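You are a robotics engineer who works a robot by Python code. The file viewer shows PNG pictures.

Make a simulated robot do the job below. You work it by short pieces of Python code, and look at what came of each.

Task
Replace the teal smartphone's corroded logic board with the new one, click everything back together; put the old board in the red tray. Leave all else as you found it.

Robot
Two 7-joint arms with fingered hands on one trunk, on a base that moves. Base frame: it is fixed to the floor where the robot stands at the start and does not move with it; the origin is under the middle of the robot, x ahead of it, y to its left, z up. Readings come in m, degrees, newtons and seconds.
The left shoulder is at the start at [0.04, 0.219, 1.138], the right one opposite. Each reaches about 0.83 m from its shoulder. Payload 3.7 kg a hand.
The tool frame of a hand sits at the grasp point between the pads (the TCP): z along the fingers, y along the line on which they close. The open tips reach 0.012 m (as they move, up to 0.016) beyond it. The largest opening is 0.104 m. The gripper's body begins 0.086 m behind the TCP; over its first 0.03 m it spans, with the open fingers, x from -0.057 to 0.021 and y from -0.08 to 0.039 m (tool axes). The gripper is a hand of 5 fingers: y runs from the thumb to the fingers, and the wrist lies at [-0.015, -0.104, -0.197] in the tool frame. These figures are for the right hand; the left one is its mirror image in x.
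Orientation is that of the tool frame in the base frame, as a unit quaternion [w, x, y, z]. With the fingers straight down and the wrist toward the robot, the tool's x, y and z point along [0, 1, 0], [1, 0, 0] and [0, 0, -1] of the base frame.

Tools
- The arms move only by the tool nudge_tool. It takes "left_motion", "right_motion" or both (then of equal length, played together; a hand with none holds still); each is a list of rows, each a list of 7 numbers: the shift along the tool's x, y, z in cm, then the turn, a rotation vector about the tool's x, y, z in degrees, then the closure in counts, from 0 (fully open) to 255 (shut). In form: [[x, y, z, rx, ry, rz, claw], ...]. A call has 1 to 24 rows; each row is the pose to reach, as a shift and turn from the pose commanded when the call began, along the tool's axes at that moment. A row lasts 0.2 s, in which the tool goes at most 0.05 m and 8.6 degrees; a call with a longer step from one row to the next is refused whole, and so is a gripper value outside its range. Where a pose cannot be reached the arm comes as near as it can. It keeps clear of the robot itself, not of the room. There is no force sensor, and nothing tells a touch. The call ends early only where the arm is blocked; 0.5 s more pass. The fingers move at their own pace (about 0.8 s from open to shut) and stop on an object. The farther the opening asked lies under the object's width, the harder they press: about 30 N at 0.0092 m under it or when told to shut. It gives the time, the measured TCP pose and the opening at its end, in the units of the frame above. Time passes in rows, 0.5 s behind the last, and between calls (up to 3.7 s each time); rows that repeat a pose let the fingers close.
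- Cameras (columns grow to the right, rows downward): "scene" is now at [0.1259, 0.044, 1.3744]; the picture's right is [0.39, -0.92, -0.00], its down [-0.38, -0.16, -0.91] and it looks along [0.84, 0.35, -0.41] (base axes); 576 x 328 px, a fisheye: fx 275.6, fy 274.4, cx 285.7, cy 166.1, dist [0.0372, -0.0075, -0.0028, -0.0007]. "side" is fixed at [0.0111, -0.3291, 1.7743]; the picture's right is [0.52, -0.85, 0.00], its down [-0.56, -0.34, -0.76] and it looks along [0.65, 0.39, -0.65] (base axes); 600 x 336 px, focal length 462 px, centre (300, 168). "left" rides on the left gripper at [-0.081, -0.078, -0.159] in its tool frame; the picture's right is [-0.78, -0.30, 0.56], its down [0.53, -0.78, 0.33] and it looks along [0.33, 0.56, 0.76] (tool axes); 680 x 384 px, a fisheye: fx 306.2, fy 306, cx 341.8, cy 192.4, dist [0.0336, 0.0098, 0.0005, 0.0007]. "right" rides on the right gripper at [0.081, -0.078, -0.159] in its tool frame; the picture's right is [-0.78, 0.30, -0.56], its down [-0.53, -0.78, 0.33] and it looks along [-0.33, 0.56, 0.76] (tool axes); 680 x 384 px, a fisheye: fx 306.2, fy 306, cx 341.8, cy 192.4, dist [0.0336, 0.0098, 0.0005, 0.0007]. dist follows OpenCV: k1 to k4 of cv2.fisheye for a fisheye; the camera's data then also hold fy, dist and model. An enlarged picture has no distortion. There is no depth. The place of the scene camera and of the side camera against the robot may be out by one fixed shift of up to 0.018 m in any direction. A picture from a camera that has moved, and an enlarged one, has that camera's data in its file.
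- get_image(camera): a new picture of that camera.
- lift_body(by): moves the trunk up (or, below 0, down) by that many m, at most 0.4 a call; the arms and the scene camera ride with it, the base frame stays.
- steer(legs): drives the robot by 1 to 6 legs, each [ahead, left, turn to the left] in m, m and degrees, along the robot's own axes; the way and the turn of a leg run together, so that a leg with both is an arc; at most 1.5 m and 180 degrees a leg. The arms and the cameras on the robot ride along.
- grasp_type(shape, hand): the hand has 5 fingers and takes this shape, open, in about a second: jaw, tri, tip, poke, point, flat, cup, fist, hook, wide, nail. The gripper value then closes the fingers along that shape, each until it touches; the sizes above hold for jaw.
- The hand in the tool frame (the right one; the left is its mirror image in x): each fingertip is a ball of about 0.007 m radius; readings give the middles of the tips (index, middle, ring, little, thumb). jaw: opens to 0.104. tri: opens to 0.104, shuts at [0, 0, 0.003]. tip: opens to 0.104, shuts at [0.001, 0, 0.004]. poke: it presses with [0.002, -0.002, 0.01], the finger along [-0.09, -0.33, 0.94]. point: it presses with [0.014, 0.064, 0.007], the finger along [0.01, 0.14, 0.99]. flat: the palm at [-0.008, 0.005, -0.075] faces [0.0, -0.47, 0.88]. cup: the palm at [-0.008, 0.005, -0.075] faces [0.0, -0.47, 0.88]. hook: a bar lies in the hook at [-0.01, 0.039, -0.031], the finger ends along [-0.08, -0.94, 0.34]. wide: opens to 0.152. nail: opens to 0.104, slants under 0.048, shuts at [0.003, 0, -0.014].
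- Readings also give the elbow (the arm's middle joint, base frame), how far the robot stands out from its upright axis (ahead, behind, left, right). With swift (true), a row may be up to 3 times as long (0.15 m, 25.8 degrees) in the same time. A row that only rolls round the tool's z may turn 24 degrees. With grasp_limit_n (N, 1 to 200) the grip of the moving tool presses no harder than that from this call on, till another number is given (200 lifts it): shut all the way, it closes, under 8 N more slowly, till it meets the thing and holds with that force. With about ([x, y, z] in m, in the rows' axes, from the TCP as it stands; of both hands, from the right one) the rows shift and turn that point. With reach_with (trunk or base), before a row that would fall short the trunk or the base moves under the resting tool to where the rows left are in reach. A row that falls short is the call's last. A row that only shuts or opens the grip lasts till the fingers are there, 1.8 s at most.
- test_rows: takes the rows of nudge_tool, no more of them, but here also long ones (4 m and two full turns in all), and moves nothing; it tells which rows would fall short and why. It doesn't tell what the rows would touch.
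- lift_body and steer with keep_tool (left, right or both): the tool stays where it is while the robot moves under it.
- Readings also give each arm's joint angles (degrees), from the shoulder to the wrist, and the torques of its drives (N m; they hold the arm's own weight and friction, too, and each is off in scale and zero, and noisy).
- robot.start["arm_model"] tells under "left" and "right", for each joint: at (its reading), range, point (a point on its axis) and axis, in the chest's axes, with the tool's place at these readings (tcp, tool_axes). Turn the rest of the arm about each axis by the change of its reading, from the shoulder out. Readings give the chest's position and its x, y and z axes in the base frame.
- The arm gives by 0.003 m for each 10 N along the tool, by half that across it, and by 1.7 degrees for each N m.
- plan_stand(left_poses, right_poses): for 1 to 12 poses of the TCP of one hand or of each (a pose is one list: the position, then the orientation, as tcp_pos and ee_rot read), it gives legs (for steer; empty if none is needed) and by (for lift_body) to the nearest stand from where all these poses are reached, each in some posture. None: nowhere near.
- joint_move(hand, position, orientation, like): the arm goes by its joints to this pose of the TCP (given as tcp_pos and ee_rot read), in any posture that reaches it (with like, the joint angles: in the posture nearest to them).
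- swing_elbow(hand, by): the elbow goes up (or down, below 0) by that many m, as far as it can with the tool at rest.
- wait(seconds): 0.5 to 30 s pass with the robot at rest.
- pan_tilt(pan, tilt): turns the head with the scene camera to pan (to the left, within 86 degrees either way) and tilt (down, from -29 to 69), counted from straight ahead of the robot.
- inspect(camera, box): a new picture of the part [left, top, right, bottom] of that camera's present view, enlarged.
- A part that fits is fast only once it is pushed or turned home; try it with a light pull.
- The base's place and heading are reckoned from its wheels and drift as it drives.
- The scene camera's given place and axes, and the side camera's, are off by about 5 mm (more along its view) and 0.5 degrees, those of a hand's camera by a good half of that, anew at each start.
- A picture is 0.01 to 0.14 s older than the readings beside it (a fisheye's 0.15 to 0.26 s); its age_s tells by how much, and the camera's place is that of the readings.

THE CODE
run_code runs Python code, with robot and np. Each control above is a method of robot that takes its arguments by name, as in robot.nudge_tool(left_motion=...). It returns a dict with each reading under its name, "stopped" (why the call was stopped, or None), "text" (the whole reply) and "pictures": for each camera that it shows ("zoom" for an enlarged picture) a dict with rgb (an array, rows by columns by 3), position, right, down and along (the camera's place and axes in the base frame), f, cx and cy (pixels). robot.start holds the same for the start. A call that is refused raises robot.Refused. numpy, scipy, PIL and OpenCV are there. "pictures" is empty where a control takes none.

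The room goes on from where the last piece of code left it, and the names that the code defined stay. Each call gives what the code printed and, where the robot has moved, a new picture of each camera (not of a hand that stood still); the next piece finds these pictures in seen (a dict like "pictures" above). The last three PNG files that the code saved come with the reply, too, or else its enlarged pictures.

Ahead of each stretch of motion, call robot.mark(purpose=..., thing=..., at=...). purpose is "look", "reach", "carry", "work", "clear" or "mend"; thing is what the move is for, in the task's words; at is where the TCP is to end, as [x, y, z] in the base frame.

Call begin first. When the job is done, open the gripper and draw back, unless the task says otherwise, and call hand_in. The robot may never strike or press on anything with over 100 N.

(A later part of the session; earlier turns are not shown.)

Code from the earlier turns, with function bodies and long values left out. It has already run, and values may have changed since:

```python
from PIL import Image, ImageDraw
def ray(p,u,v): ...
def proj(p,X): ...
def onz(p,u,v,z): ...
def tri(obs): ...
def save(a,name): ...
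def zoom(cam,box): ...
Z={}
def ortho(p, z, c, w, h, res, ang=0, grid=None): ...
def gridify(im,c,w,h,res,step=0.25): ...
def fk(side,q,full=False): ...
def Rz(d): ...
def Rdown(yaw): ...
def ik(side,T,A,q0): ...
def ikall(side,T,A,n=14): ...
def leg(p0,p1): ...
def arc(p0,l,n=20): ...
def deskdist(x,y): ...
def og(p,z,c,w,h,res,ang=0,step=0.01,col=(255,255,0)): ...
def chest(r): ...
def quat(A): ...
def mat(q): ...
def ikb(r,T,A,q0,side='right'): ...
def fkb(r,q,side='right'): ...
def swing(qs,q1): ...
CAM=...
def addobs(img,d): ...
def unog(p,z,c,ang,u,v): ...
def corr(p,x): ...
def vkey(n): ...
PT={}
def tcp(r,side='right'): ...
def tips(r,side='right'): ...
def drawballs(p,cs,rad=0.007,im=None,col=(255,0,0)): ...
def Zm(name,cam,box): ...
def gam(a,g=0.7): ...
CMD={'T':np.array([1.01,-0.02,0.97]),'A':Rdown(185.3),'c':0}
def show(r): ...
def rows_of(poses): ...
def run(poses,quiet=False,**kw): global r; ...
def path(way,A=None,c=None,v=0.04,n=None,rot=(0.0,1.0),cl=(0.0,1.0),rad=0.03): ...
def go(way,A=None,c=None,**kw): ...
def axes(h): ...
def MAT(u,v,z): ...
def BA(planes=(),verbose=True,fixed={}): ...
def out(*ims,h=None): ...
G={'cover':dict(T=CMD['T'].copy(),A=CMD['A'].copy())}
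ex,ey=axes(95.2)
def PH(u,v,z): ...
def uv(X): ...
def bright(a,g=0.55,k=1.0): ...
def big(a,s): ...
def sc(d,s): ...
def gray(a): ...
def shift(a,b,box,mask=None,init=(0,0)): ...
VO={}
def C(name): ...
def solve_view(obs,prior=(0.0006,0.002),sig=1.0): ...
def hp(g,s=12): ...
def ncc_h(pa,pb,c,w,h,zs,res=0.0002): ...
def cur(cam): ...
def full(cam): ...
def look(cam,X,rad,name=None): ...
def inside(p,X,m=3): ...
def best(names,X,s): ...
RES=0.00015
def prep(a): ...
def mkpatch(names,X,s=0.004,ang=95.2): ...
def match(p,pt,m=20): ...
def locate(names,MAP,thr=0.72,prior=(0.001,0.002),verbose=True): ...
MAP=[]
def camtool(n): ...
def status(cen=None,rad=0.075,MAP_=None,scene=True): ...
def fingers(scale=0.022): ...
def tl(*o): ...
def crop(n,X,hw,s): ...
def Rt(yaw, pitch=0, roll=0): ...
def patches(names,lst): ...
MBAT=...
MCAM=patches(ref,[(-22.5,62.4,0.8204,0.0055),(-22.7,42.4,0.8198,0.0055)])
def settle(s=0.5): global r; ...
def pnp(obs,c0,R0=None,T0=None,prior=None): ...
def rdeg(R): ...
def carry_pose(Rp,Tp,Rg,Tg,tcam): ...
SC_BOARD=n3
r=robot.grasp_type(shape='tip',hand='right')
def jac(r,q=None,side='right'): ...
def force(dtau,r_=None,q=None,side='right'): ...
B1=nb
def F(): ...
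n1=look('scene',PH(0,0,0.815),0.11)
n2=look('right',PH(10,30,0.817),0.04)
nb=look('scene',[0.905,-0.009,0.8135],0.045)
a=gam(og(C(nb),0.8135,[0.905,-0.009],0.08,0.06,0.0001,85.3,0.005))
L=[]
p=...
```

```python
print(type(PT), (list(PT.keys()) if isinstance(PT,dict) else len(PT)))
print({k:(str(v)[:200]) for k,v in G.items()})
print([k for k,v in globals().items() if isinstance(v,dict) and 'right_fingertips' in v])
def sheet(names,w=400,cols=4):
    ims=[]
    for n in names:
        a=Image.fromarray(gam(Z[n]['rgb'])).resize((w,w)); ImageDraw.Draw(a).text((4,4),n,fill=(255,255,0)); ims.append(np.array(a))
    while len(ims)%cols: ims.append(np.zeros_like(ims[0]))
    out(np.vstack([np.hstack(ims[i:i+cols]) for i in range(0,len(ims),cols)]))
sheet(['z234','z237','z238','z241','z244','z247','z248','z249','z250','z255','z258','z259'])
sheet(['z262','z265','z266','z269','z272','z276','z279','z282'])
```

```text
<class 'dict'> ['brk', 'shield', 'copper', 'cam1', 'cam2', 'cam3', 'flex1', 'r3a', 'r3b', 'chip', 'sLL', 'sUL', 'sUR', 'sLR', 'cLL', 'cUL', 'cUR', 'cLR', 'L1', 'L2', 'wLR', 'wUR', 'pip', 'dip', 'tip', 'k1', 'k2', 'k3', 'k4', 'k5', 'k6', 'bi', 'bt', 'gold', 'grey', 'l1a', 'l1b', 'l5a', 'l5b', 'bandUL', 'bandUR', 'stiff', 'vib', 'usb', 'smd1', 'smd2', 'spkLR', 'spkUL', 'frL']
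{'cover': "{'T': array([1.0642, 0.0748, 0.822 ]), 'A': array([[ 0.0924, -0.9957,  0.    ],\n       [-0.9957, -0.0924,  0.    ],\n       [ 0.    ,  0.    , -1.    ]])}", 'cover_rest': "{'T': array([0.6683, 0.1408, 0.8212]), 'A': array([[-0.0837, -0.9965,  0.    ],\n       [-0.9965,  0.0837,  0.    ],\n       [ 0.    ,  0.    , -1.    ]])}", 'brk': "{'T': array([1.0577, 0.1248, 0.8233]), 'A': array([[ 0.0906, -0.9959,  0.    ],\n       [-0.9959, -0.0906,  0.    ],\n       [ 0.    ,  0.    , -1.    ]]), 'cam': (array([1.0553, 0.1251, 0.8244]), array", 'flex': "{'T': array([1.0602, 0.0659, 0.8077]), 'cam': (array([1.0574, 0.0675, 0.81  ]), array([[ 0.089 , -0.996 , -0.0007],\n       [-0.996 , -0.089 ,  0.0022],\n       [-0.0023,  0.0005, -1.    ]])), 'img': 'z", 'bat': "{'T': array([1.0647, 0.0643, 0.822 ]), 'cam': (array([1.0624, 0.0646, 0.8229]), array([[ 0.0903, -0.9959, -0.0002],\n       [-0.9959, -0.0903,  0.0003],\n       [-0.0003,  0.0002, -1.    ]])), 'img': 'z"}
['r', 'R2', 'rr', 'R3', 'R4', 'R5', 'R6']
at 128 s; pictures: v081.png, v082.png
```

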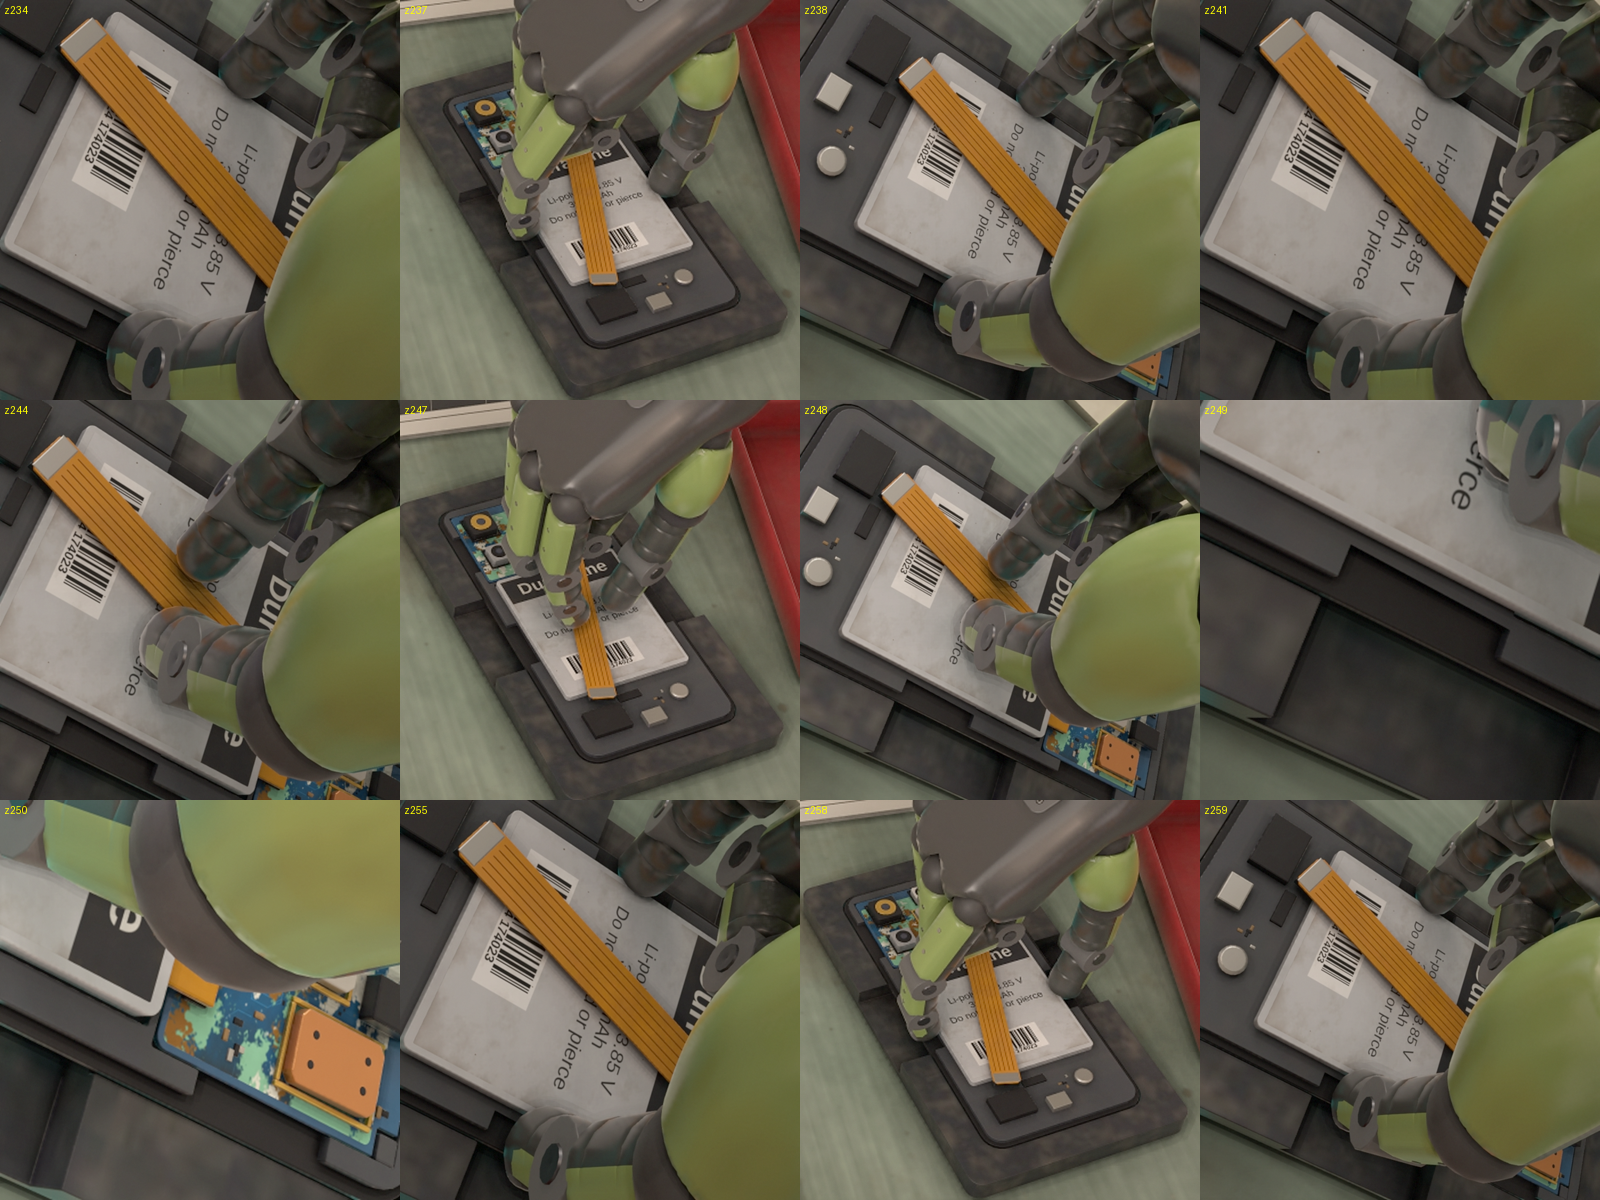

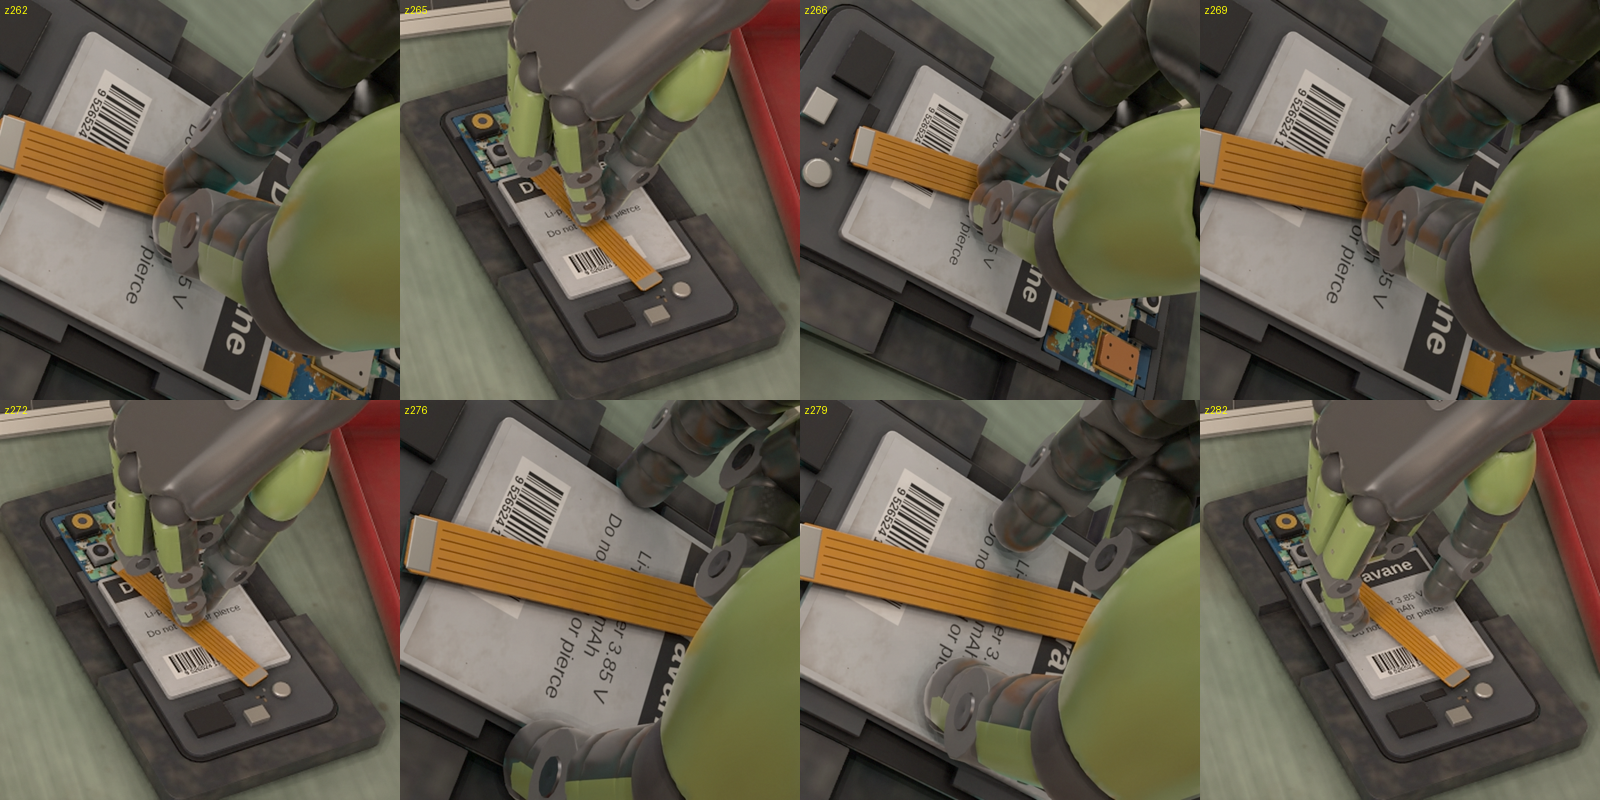

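```python
n=look('right',PH(30,-9,0.815),0.022)
out(big(bright(Z['z249']['rgb'],0.5),1.2),big(bright(Z[n]['rgb'],0.5),1.2))
for k in ['R2','rr','R3','R4','R5','R6']:
    d=globals()[k];print(k,d['time_s'],d['right_gripper_width'],d['right_fingertips'][0],d['right_fingertips'][4])
```

```text
R2 23.9 0.1035 [0.0055, 0.058, 0.0022] [-0.0002, -0.0592, 0.0013]
rr 26.5 0.0911 [0.009, 0.0521, 0.0041] [0.0004, -0.0531, 0.0038]
R3 26.5 0.0911 [0.009, 0.0521, 0.0041] [0.0004, -0.0531, 0.0038]
R4 29.4 0.07 [0.0085, 0.0414, 0.004] [0.0006, -0.043, 0.0034]
R5 35.2 0.0683 [0.0092, 0.0405, 0.0038] [0.0006, -0.0434, 0.0025]
R6 41.7 0.0925 [0.0092, 0.0526, 0.0042] [0.0, -0.0534, 0.003]
at 128 s; pictures: v083.png
```

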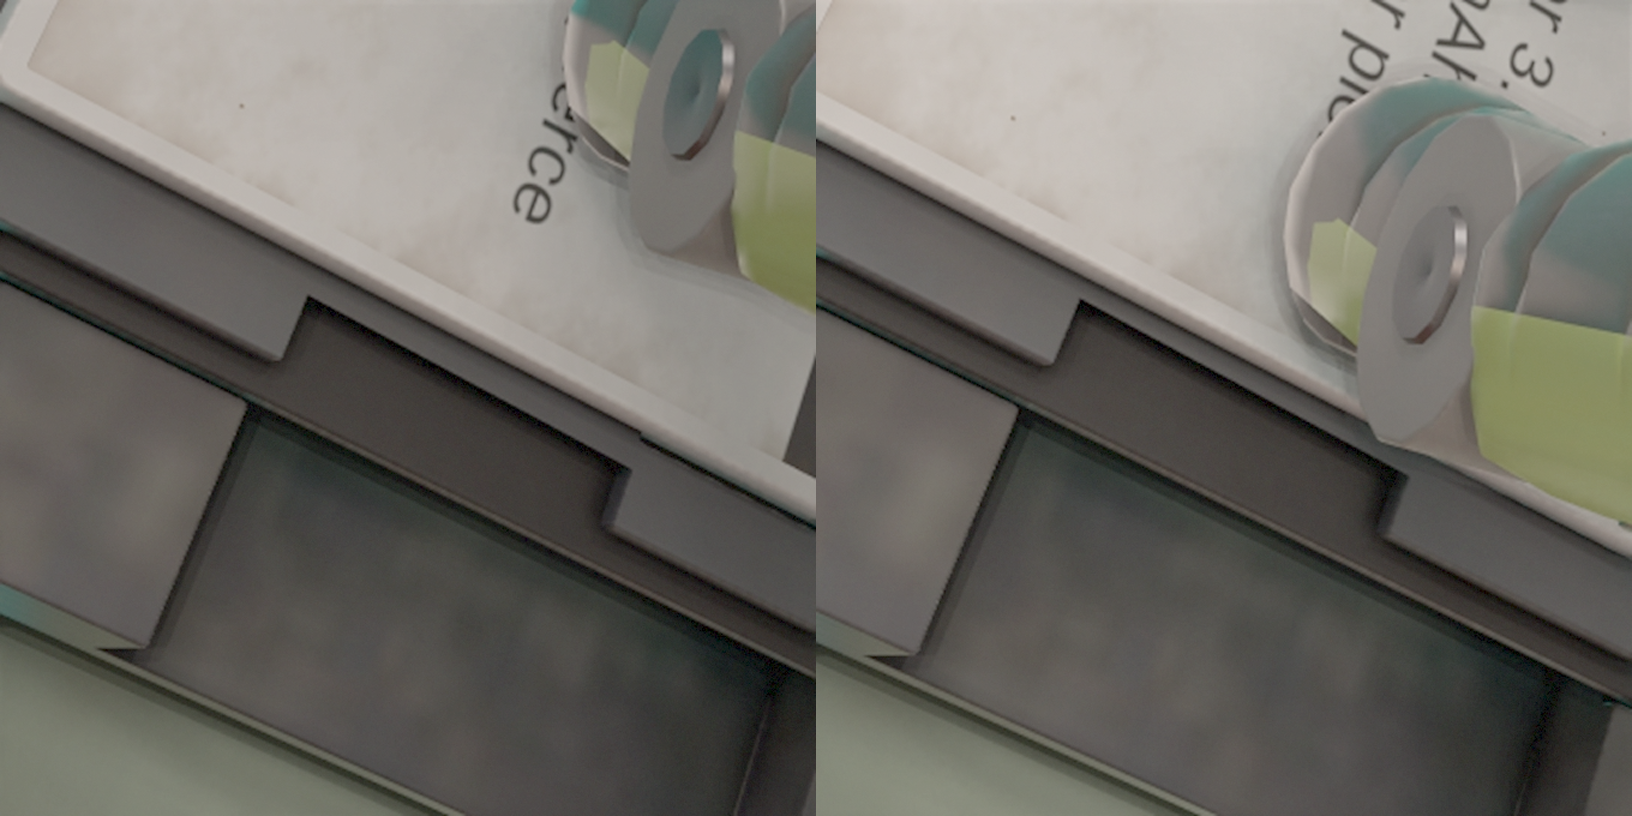

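```python
def stretch(a,lo,hi): return np.clip((np.asarray(a,float)-lo)/(hi-lo)*255,0,255).astype(np.uint8)
def avglook(cam,X,rad,k=6):
    ns=[look(cam,X,rad) for _ in range(k)]
    Z[ns[0]]['rgb']=np.mean([Z[n]['rgb'] for n in ns],0).round().astype(np.uint8)
    for n in ns[1:]: del Z[n]
    return ns[0]
na=avglook('right',PH(30,-9,0.815),0.018,4)
out(big(stretch(Z['z249']['rgb'],5,70),1.2),big(stretch(Z[na]['rgb'],5,70),1.2))
nb=avglook('scene',PH(-33,-9,0.815),0.045,4)
out(big(stretch(Z[nb]['rgb'],5,110),1.6), big(stretch(Z['z140']['rgb'][290:560,130:400],5,110),3.4))
```

```text
at 128 s; pictures: v084.png, v085.png
```

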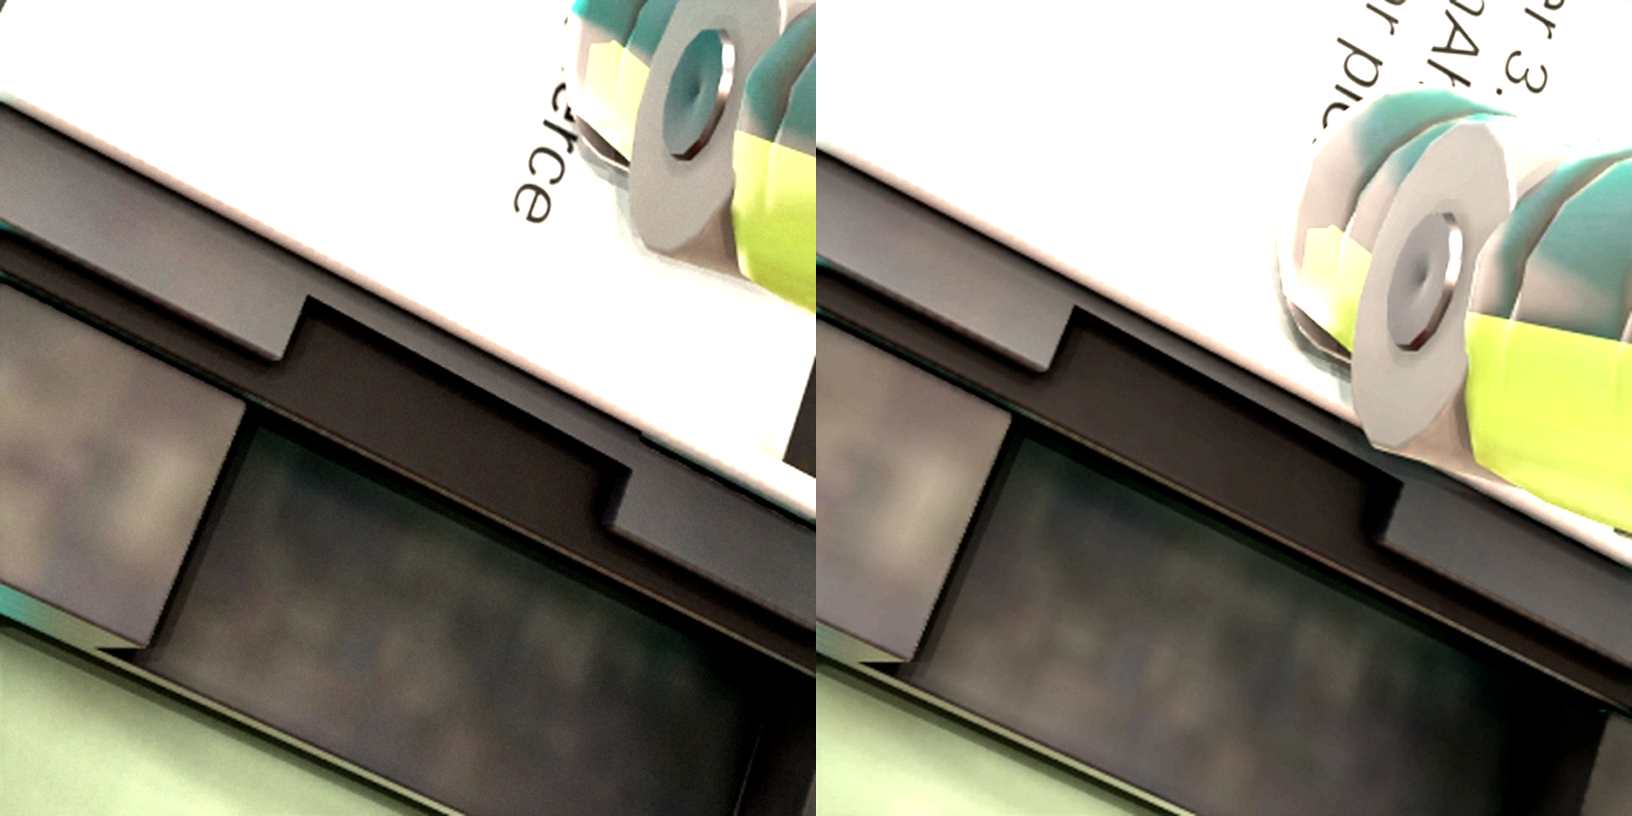

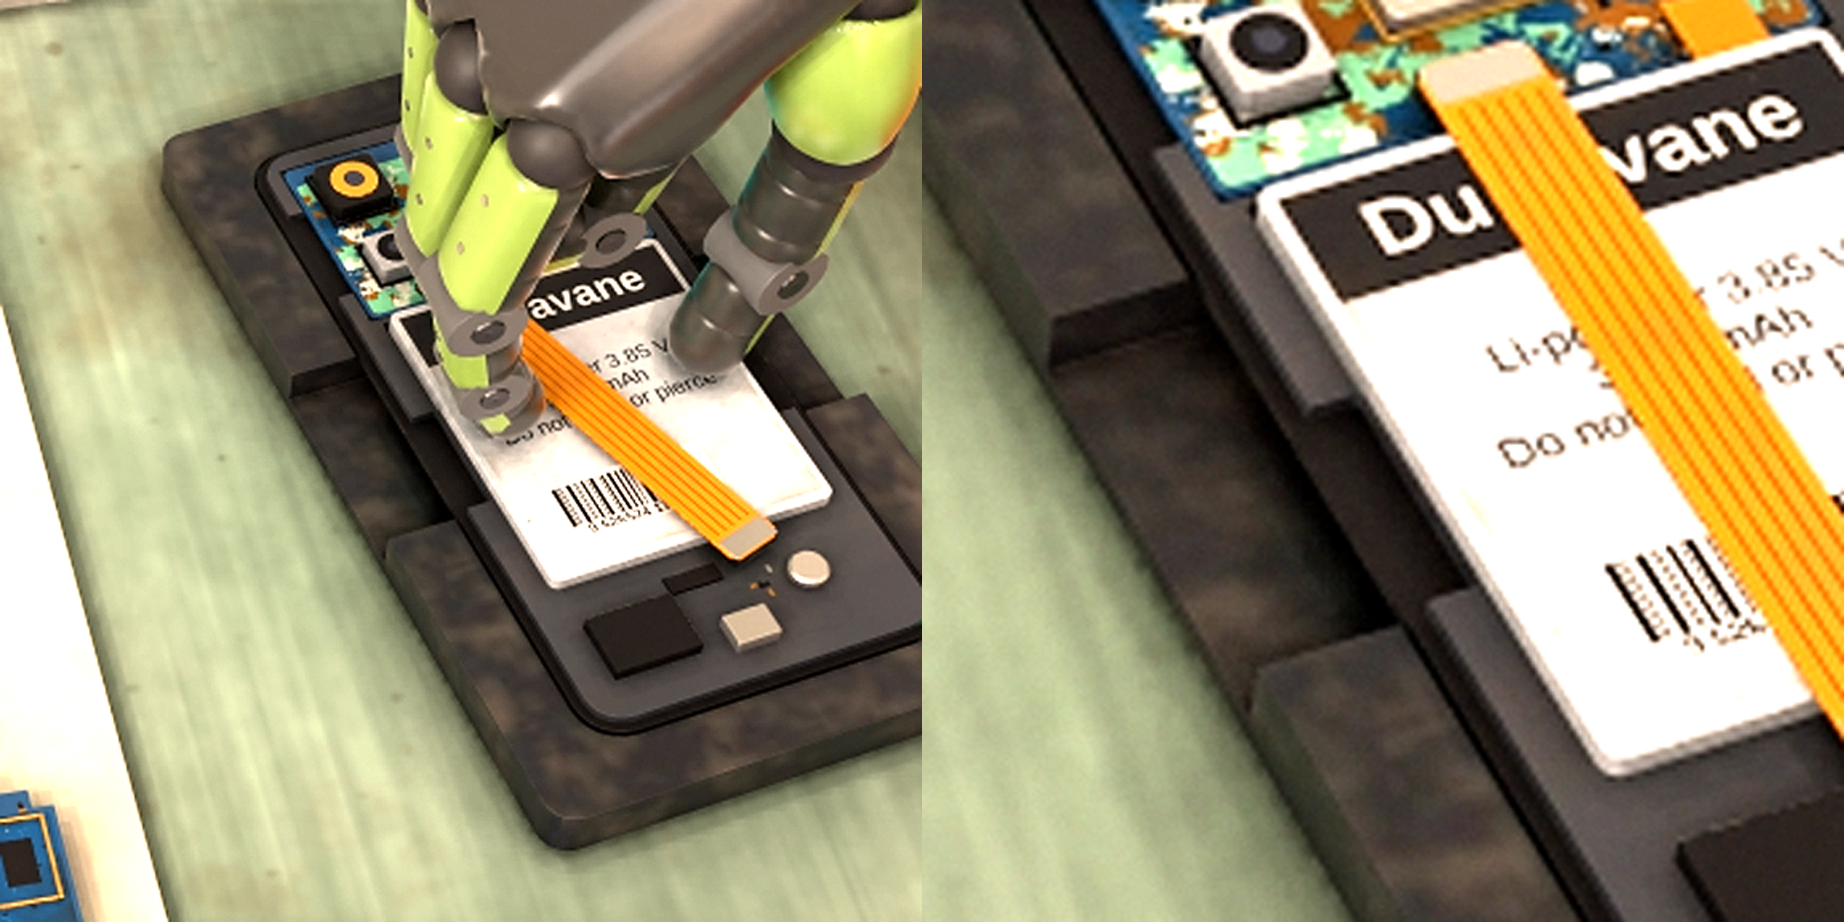

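```python
def views(X,cams=('right','scene','left'),minres=2.0,margin=40):
    L=[]
    for k in Z:
        if k.startswith('z') and CAM[k] in cams:
            p=C(k);q=proj(p,X);H,W=p['rgb'].shape[:2];d=p['position']-X
            if -d@p['along']>0 and margin<q[0]<W-margin and margin<q[1]<H-margin:
                res=p['f']/np.linalg.norm(d)/1000
                if res>minres: L.append((k,round(float(res),1),[int(d@ex*1000),int(d@ey*1000),int(d[2]*1000)],vkey(k) in VO))
    return L
for l in views(PH(30,-9,0.815),('right',),3.5): print(l)
print()
for l in views(PH(-34,-9,0.815),('right',),3.5): print(l)
```

```text
('z144', 7.9, [41, -76, 162], True)
('z151', 8.3, [40, -76, 151], True)
('z154', 8.3, [40, -75, 151], True)
('z161', 8.5, [41, -75, 151], True)
('z168', 8.4, [40, -75, 150], True)
('z175', 7.8, [40, -75, 164], True)
('z179', 6.3, [40, -75, 164], True)
('z218', 7.8, [42, -99, 175], True)
('z227', 7.3, [44, -78, 179], True)
('z231', 5.3, [44, -78, 179], True)
('z234', 7.7, [45, -78, 164], True)
('z238', 5.7, [45, -78, 164], True)
('z241', 7.7, [45, -78, 164], True)
('z244', 7.4, [44, -78, 173], True)
('z248', 5.5, [44, -78, 173], True)
('z249', 13.0, [44, -78, 173], True)
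('z255', 7.8, [44, -78, 163], True)
('z259', 5.7, [44, -78, 163], True)
('z262', 7.5, [43, -78, 172], True)
('z266', 5.5, [43, -78, 172], True)
('z269', 7.5, [43, -78, 172], True)
('z276', 7.8, [44, -77, 164], True)
('z279', 7.5, [44, -77, 171], True)
('z283', 5.5, [44, -77, 171], True)
('z289', 13.1, [44, -77, 171], True)
('z290', 13.1, [44, -77, 171], True)

('z12', 4.9, [107, -17, 166], True)
('z19', 4.9, [108, -17, 165], True)
('z26', 4.7, [107, -16, 176], True)
('z63', 5.3, [109, -16, 190], True)
('z144', 7.0, [105, -76, 162], True)
('z148', 9.4, [105, -76, 162], True)
('z151', 7.3, [104, -76, 151], True)
('z154', 7.3, [104, -75, 151], True)
('z158', 9.8, [104, -75, 151], True)
('z161', 7.4, [105, -75, 151], True)
('z165', 9.9, [105, -75, 151], True)
('z168', 7.4, [104, -75, 150], True)
('z172', 9.9, [104, -75, 150], True)
('z175', 6.9, [104, -75, 164], True)
('z179', 5.6, [104, -75, 164], True)
('z218', 7.0, [106, -99, 175], True)
('z224', 8.2, [106, -99, 175], True)
('z227', 6.5, [108, -78, 179], True)
('z231', 4.8, [108, -78, 179], True)
('z234', 6.8, [109, -78, 164], True)
('z238', 5.1, [109, -78, 164], True)
('z241', 6.8, [109, -78, 164], True)
('z244', 6.6, [108, -78, 173], True)
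('z248', 4.9, [108, -78, 173], True)
('z255', 6.9, [108, -78, 163], True)
('z259', 5.1, [108, -78, 163], True)
('z262', 6.7, [107, -78, 172], True)
('z266', 4.9, [107, -78, 172], True)
('z269', 6.7, [107, -78, 172], True)
('z276', 6.9, [108, -77, 164], True)
('z279', 6.6, [108, -77, 171], True)
('z283', 4.9, [108, -77, 171], True)
at 128 s; pictures: none, as the robot has not moved
```

```python
a=stretch(og(C('z249'),0.816,PH(30,-9,0),0.024,0.04,0.00005,95.2,0.002),3,90)
b=stretch(og(C('z224'),0.816,PH(-34,-9,0),0.024,0.04,0.00005,95.2,0.002),3,90)
c_=stretch(og(C('z140'),0.816,PH(-34,-9,0),0.024,0.04,0.00005,95.2,0.002),3,130)
d=stretch(og(C('z140'),0.816,PH(30,-9,0),0.024,0.04,0.00005,95.2,0.002),3,130)
out(a,d,b,c_)
print(uv(C('z140')['position']))
```

```text
[-277.7 -369.4 1325.2]
at 128 s; pictures: v086.png
```

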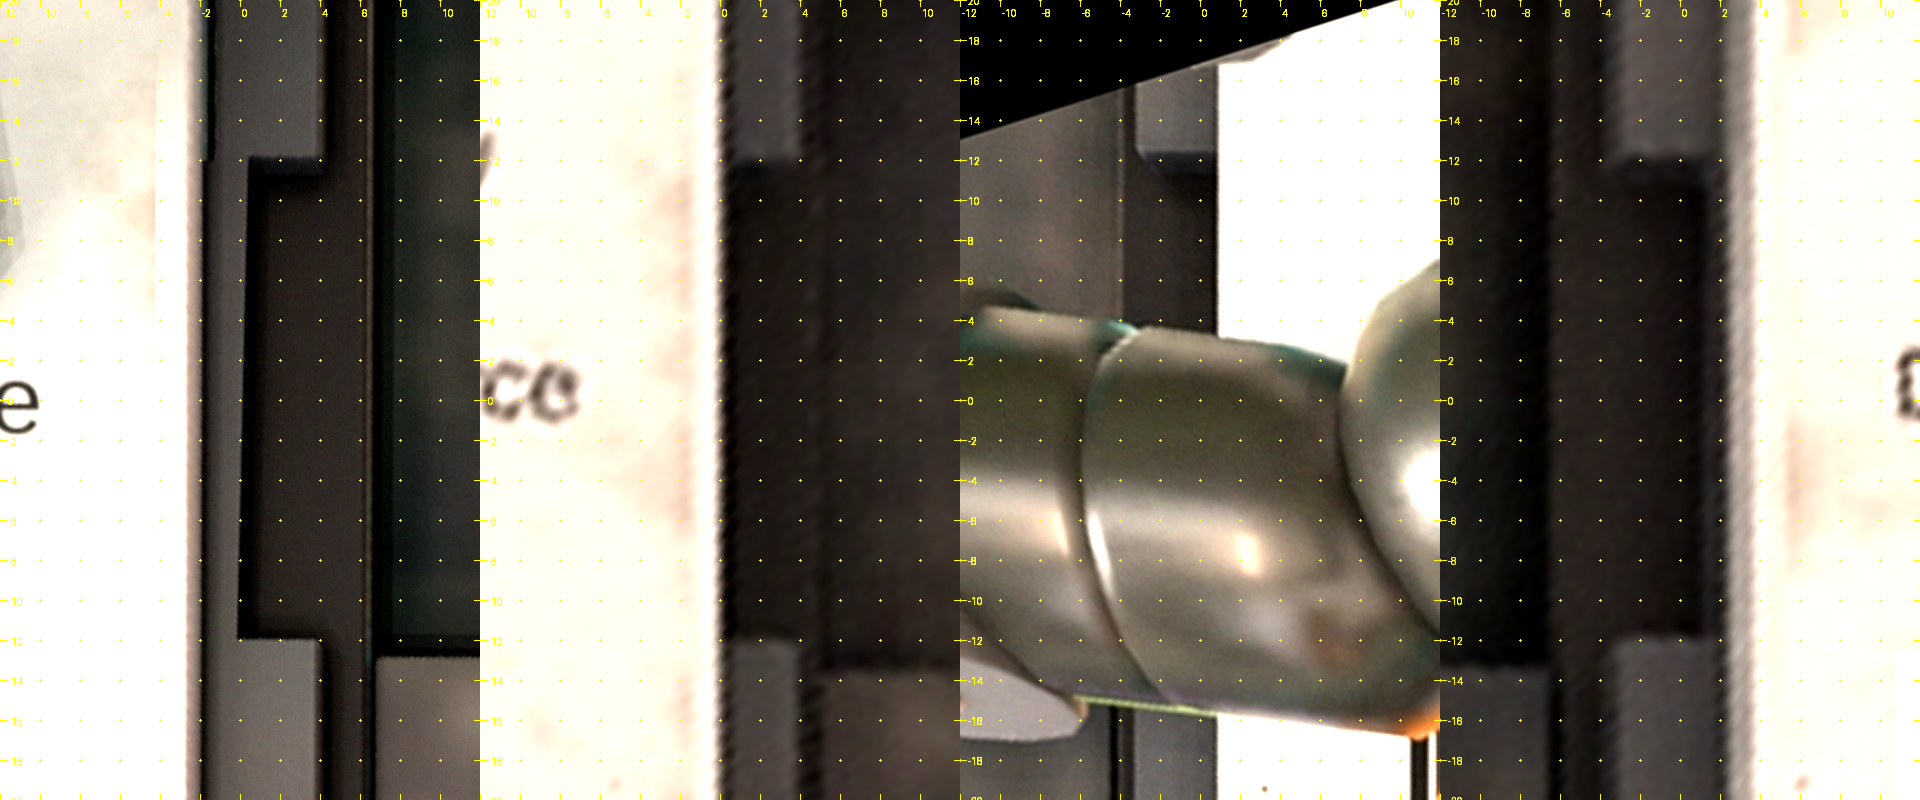

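```python
A185=CMD['A'].copy()
print(r['right_fingertips']);F()
P0=PH(-1.0,-10.2,0.822);P1=PH(-1.0,-10.2,0.8155)
robot.mark(purpose='reach',thing='battery',at=P1.tolist())
T0=CMD['T'].copy()
run([(T0+[0,0,0.001],A185,92),(T0+[0,0,0.001],A185,92),(PH(-1.0,-10.2,0.829),A185,92),(PH(-1.0,-10.2,0.825),A185,92),(P0,A185,92)],grasp_limit_n=28)
F()
n1,n2,n3=status(scene=False)
out(gam(Z[n2]['rgb']))
```

```text
[[0.0003, 0.0215, 0.004], [-0.0079, -0.0039, -0.0469], [-0.0248, -0.007, -0.0557], [-0.0361, -0.008, -0.0625], [0.0004, -0.0221, 0.003]]
  F [-0.2 -0.  -0.1]
t 130.1 stop None tcp [1.066  0.064  0.8223] err mm [ 1.3 -0.3  0.3] deg [-0.    0.   -0.09] w 0.0686 
  tips [0.0002, 0.0402, 0.0045] [-0.0079, -0.0039, -0.0469] [-0.0004, -0.0404, 0.0037] 
  q [59.0, 63.2, -67.2, 80.9, 114.3, -73.7, -80.5] tau [8.82, 6.28, 6.32, 1.51, 0.4, 0.05, -0.08] chest [0.7899, -0.4231, 1.1378]
  F [-0.  -0.1 -1.4]
locate right 28 patches; offset [ 1.17 -0.32  0.93  0.38 -0.16 -1.02] median res 0.61
cam TCP [ -2.1  -8.2 822.6] cmd [ -1.  -10.2 822. ] read [  0.3 -10.6 822.3] rot [ 0.07 -0.04 -0.1 ]
at 130 s; pictures: scene, right, side, v087.png
```

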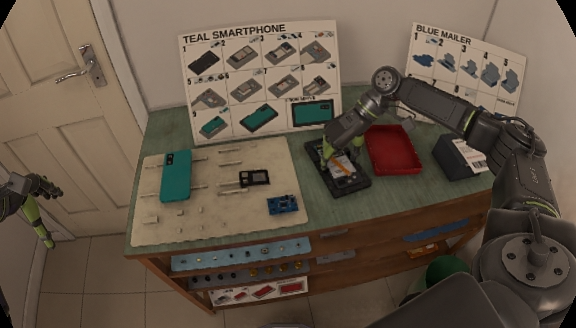

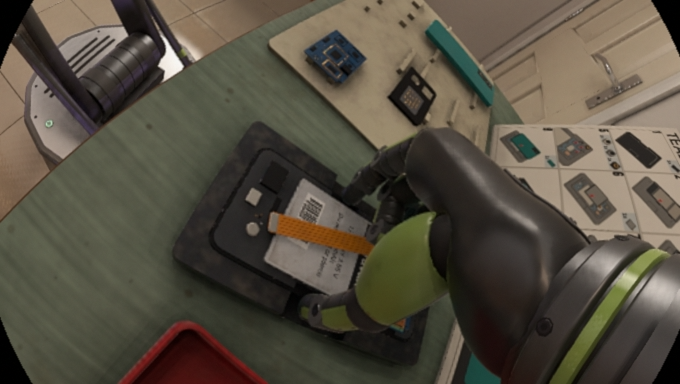

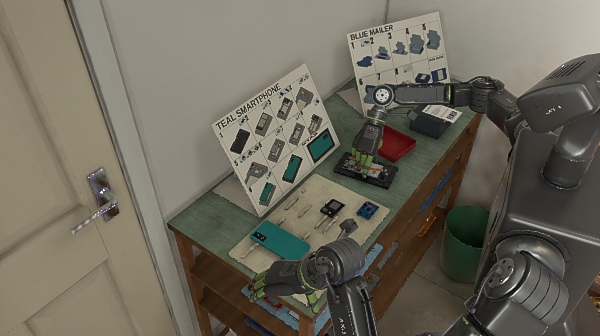

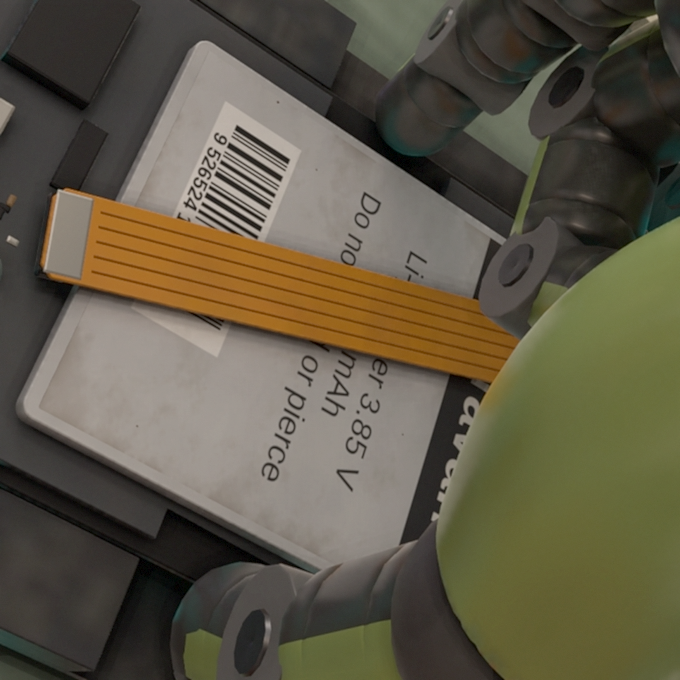

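```python
Pz=lambda z:PH(-1.0,-10.2,z)
run([(Pz(0.8218),A185,118),(Pz(0.8212),A185,142),(Pz(0.819),A185,142),(Pz(0.817),A185,142),(Pz(0.8155),A185,142),(Pz(0.8155),A185,142),(Pz(0.8155),A185,142)],grasp_limit_n=28)
F()
n1,n2,n3=status(scene=False)
out(gam(Z[n2]['rgb']),gam(Z[look('scene',PH(0,-9,0.82),0.06)]['rgb']))
```

```text
t 132.0 stop None tcp [1.0635 0.0637 0.8221] err mm [-1.2 -0.6  6.6] deg [ 0.23  0.25 -0.09] w 0.0537 
  tips [-0.0005, 0.0347, 0.0043] [-0.0089, -0.0033, -0.0547] [0.001, -0.0365, 0.0028] 
  q [58.7, 63.0, -67.0, 80.7, 114.4, -73.4, -80.8] tau [5.31, 5.22, 2.66, 0.47, -0.88, 0.22, -0.13] chest [0.7897, -0.4249, 1.139]
  F [  0.1   1.  -12.6]
locate right 29 patches; offset [ 1.76  0.48  1.46  0.29  1.34 -0.08] median res 0.60
cam TCP [ -3.9  -7.8 822.7] cmd [ -1.  -10.2 815.5] read [ -2.3 -10.7 822.1] rot [ 0.38  0.21 -0.18]
at 132 s; pictures: scene, right, side, v088.png
```

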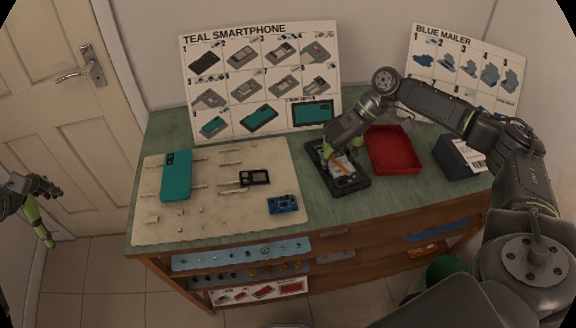

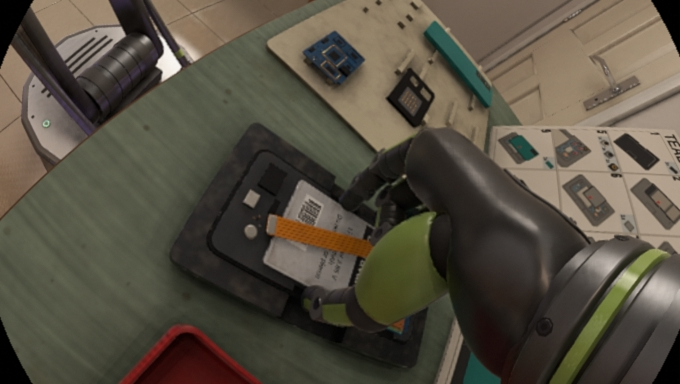

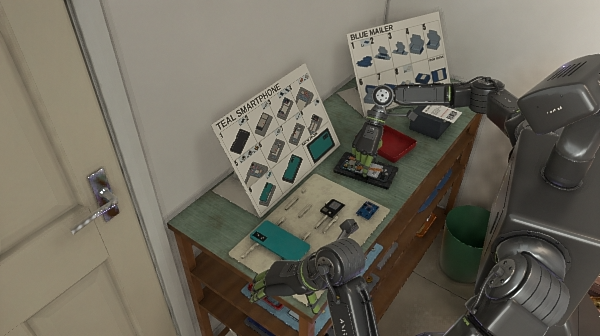

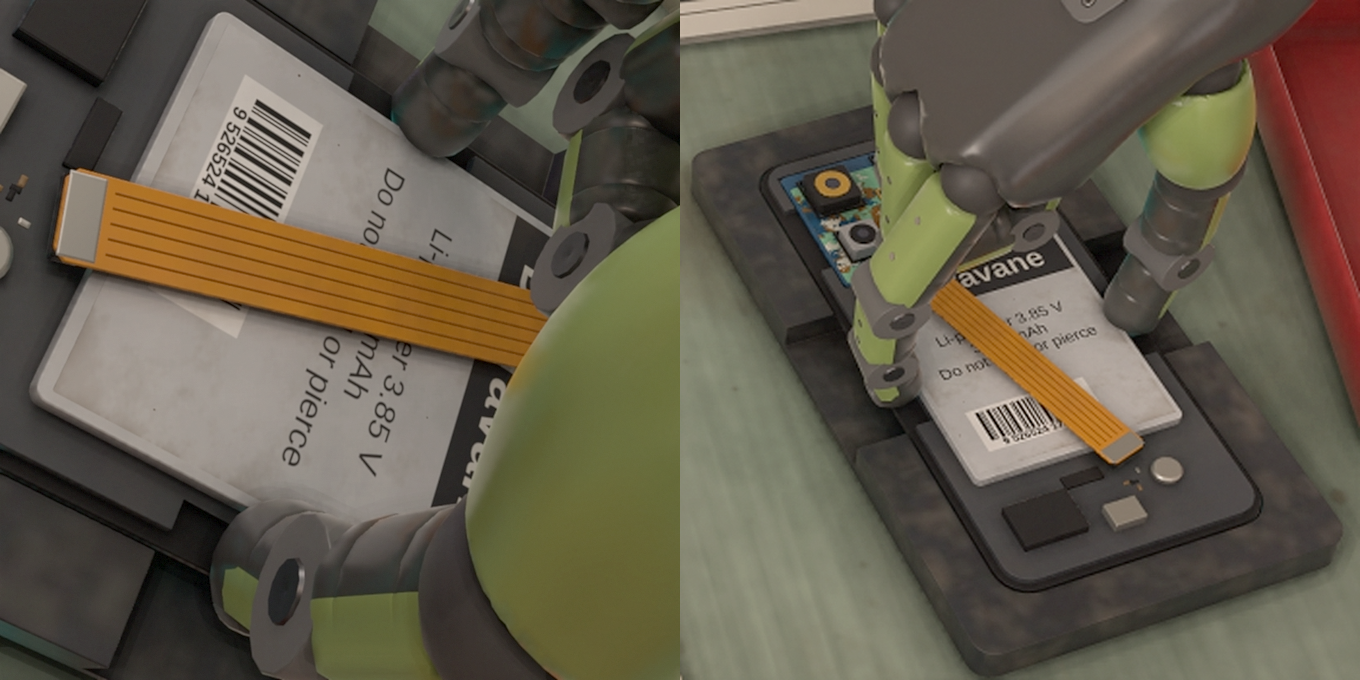

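```python
G['bat2']=dict(T=CMD['T'].copy(),cam=camtool(n1),img=n1,tips=r['right_fingertips'])
robot.mark(purpose='work',thing='battery',at=Pz(0.836).tolist())
run([(Pz(0.826),A185,142),(Pz(0.836),A185,142)])
F()
n1,n2,n3=status(scene=False)
out(gam(Z[n2]['rgb']),gam(Z[look('scene',PH(0,-9,0.82),0.09)]['rgb']))
```

```text
t 133.7 stop None tcp [1.0651 0.0651 0.8341] err mm [ 0.4  0.8 -1.9] deg [ 0.08 -0.08 -0.17] w 0.0447 
  tips [0.0, 0.0297, 0.0047] [-0.0086, -0.0039, -0.0472] [-0.0003, -0.0313, 0.0035] 
  q [59.8, 63.6, -66.4, 81.5, 114.1, -75.0, -79.5] tau [9.41, 6.39, 6.75, 1.96, 0.5, 0.11, 0.01] chest [0.7909, -0.4233, 1.1372]
  F [-0.1 -0.  -0.2]
locate right 32 patches; offset [  3.94   3.56   1.62  15.69  -5.21 -21.01] median res 0.60
cam TCP [ -1.9  -4.9 833.8] cmd [ -1.  -10.2 836. ] read [ -0.5  -9.4 834.1] rot [0.24 0.02 1.42]
at 134 s; pictures: scene, right, side, v089.png
```

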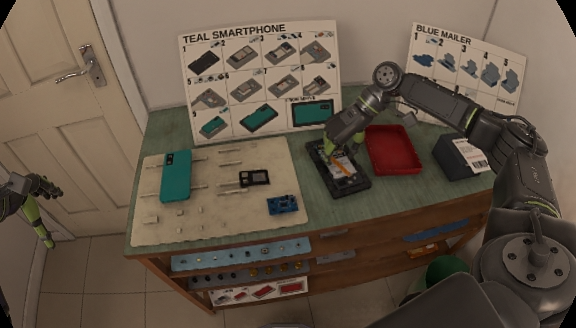

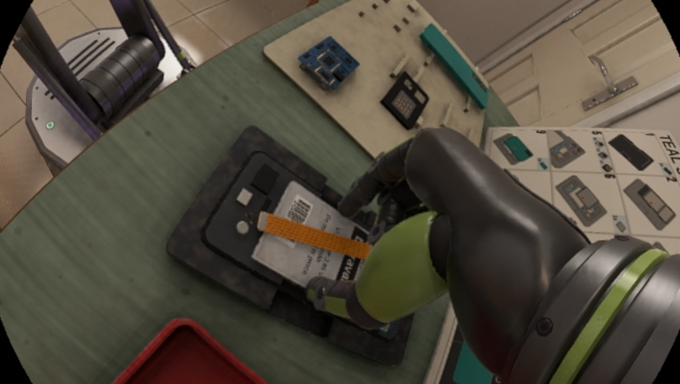

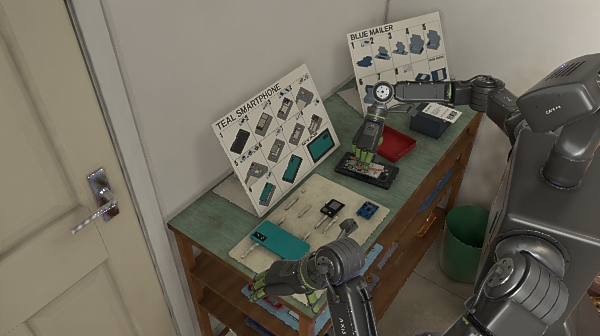

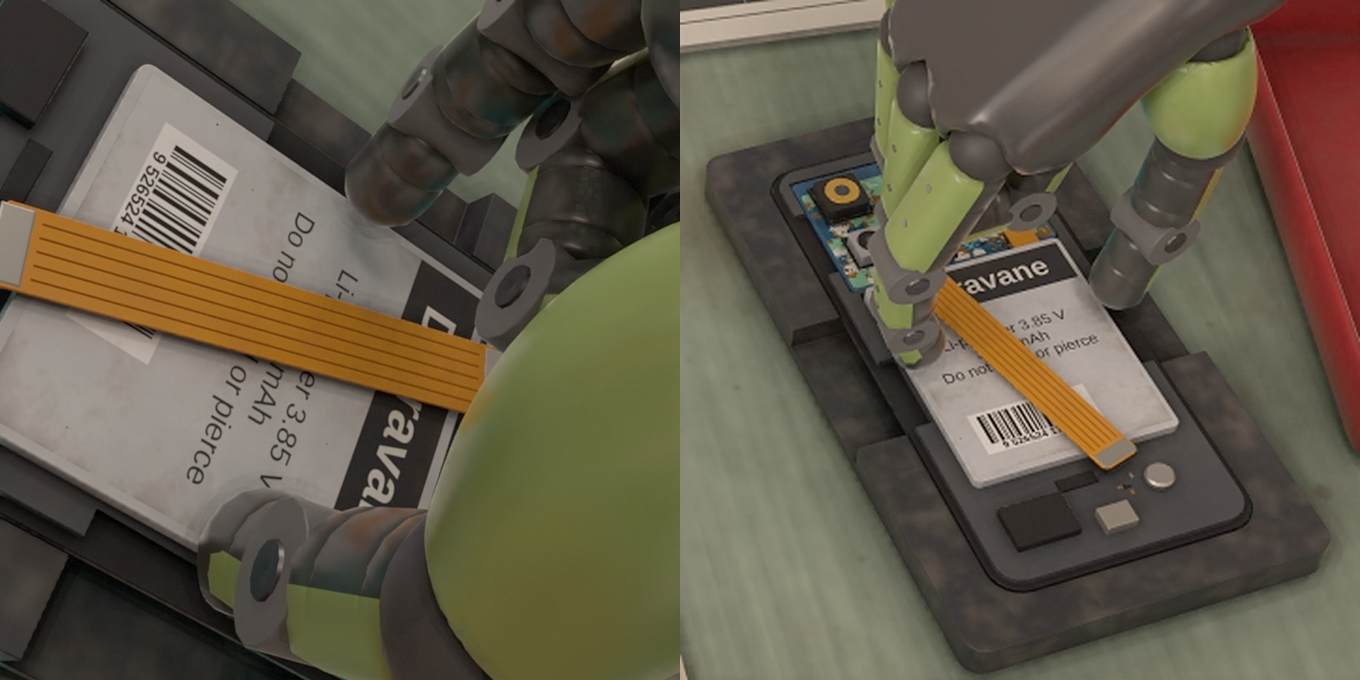

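```python
settle()
n1,n2,n3=status()
print(len(MAP),len(MBAT),len(MCAM))
def resid(names,M):
    o=[]
    for pt in M:
        n=best(names,pt['X'],pt['k']*RES*1.5+0.001)
        if n is None: continue
        mm=match(C(n),pt,20)
        if mm and mm[1]>0.7: d=mm[0]-pt['X'];o.append(np.r_[uv(pt['X'])[:2],round(d@ex*1000,2),round(d@ey*1000,2),round(mm[1],2)])
    return np.array(o)
print(resid([n1,n2],MBAT));print(resid([n3],MBAT))
print(resid([n1,n2],MAP))
out(gam(Z[n1]['rgb']),gam(Z[n3]['rgb']))
```

```text
t 134.2 stop None tcp [1.0651 0.065  0.8339] err mm [ 0.4  0.7 -2.1] deg [ 0.08 -0.08 -0.17] w 0.0464 
  tips [0.0, 0.0297, 0.0047] [-0.0086, -0.0039, -0.0472] [-0.0003, -0.0313, 0.0035] 
  q [59.7, 63.6, -66.4, 81.5, 114.1, -74.9, -79.5] tau [9.53, 6.38, 6.98, 1.82, 0.52, 0.1, -0.02] chest [0.791, -0.4232, 1.1372]
locate right 31 patches; offset [  3.3    3.47   1.48  16.49  -2.46 -22.2 ] median res 0.62
cam TCP [ -2.   -5.2 833.7] cmd [ -1.  -10.2 836. ] read [ -0.5  -9.5 833.9] rot [0.35 0.12 1.44]
locate scene 37 patches; offset [  9.88  -0.73   0.38  -1.21 -19.4  -19.73] median res 0.64
49 19 2
[[-27.    12.     0.01   0.02   0.99]
 [  6.    19.     0.13  -0.1    0.99]
 [-18.     0.     0.12  -0.03   0.81]
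 [-20.   -10.     0.17  -0.02   0.98]
 [  8.    -0.     0.24  -0.05   0.98]
 [ 15.    -0.     0.23  -0.08   0.84]
 [  6.   -10.     0.28  -0.09   0.89]
 [ 15.   -10.     0.26  -0.16   0.99]
 [-21.   -26.     0.2   -0.15   0.99]
 [-21.   -35.     0.22  -0.16   0.98]
 [-29.   -42.     0.27  -0.46   0.98]
 [ 26.   -42.     0.35  -0.72   0.98]]
[[  6.    19.     0.25  -0.22   0.98]
 [ 16.    19.     0.29  -0.08   0.98]
 [ 24.    12.     0.29  -0.13   0.99]
 [ 24.    24.     0.26  -0.1    0.92]
 [-20.   -10.     0.3   -0.12   0.96]
 [  8.    -0.     0.3   -0.06   0.94]
 [ 15.    -0.     0.29  -0.11   0.97]
 [  6.   -10.     0.27  -0.16   0.93]
 [ 15.   -10.     0.26  -0.2    0.95]
 [-21.   -26.     0.27  -0.25   0.99]
 [-21.   -35.     0.28  -0.17   0.99]
 [-29.   -42.    -1.03  -1.88   0.92]
 [ 26.   -42.     0.    -0.61   0.91]]
[[-44.   -84.5    0.06  -0.03   0.97]
 [-36.   -84.5   -0.05  -0.02   0.96]
 [-28.   -84.5    0.24   0.14   0.91]
 [-20.   -84.5    0.03   0.04   0.97]
 [-12.   -84.5   -0.01   0.05   0.99]
 [ -4.   -84.5    0.01   0.01   0.98]
 [  4.   -84.5    0.03  -0.03   0.98]
 [-46.   -76.    -0.07   0.02   0.98]
 [-46.   -68.     0.03  -0.11   0.94]
 [-46.   -60.     0.06  -0.02   0.97]
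 [-46.   -52.     0.04  -0.13   0.95]
 [-46.   -44.     0.26  -0.08   0.98]
 [-46.   -36.    -0.06  -0.02   0.97]
 [-46.   -28.    -0.25   0.17   0.97]
 [ 43.5  -52.     0.01  -0.07   0.98]
 [ 43.5  -44.    -0.07  -0.09   0.98]
 [ 43.5  -36.    -0.07  -0.11   0.98]
 [ 43.5  -28.     0.03  -0.08   0.99]
 [ 43.5   29.     0.16   0.03   0.92]
 [ 43.5   37.    -0.09   0.1    0.91]
 [ 43.5   45.    -0.2    0.11   0.95]
 [ 43.5   53.    -0.06   0.19   0.92]
 [ 43.5   61.    -0.76   0.91   0.75]
 [  7.   -57.     0.31   0.06   0.94]
 [ 15.   -58.     0.35  -0.     0.96]
 [ -1.8  -66.3    0.3    0.11   0.96]
 [-30.5  -66.     0.26   0.57   0.94]
 [-51.   -88.    -0.04   0.07   0.97]
 [-51.   -22.     0.19   0.08   0.84]
 [ 49.   -22.    -0.07  -0.35   0.88]
 [-51.    24.    -0.32  -0.71   0.73]
 [ 49.    24.     0.26   0.04   0.82]
 [-35.   -72.     0.1   -0.33   0.94]]
at 134 s; pictures: scene, side, v090.png
```

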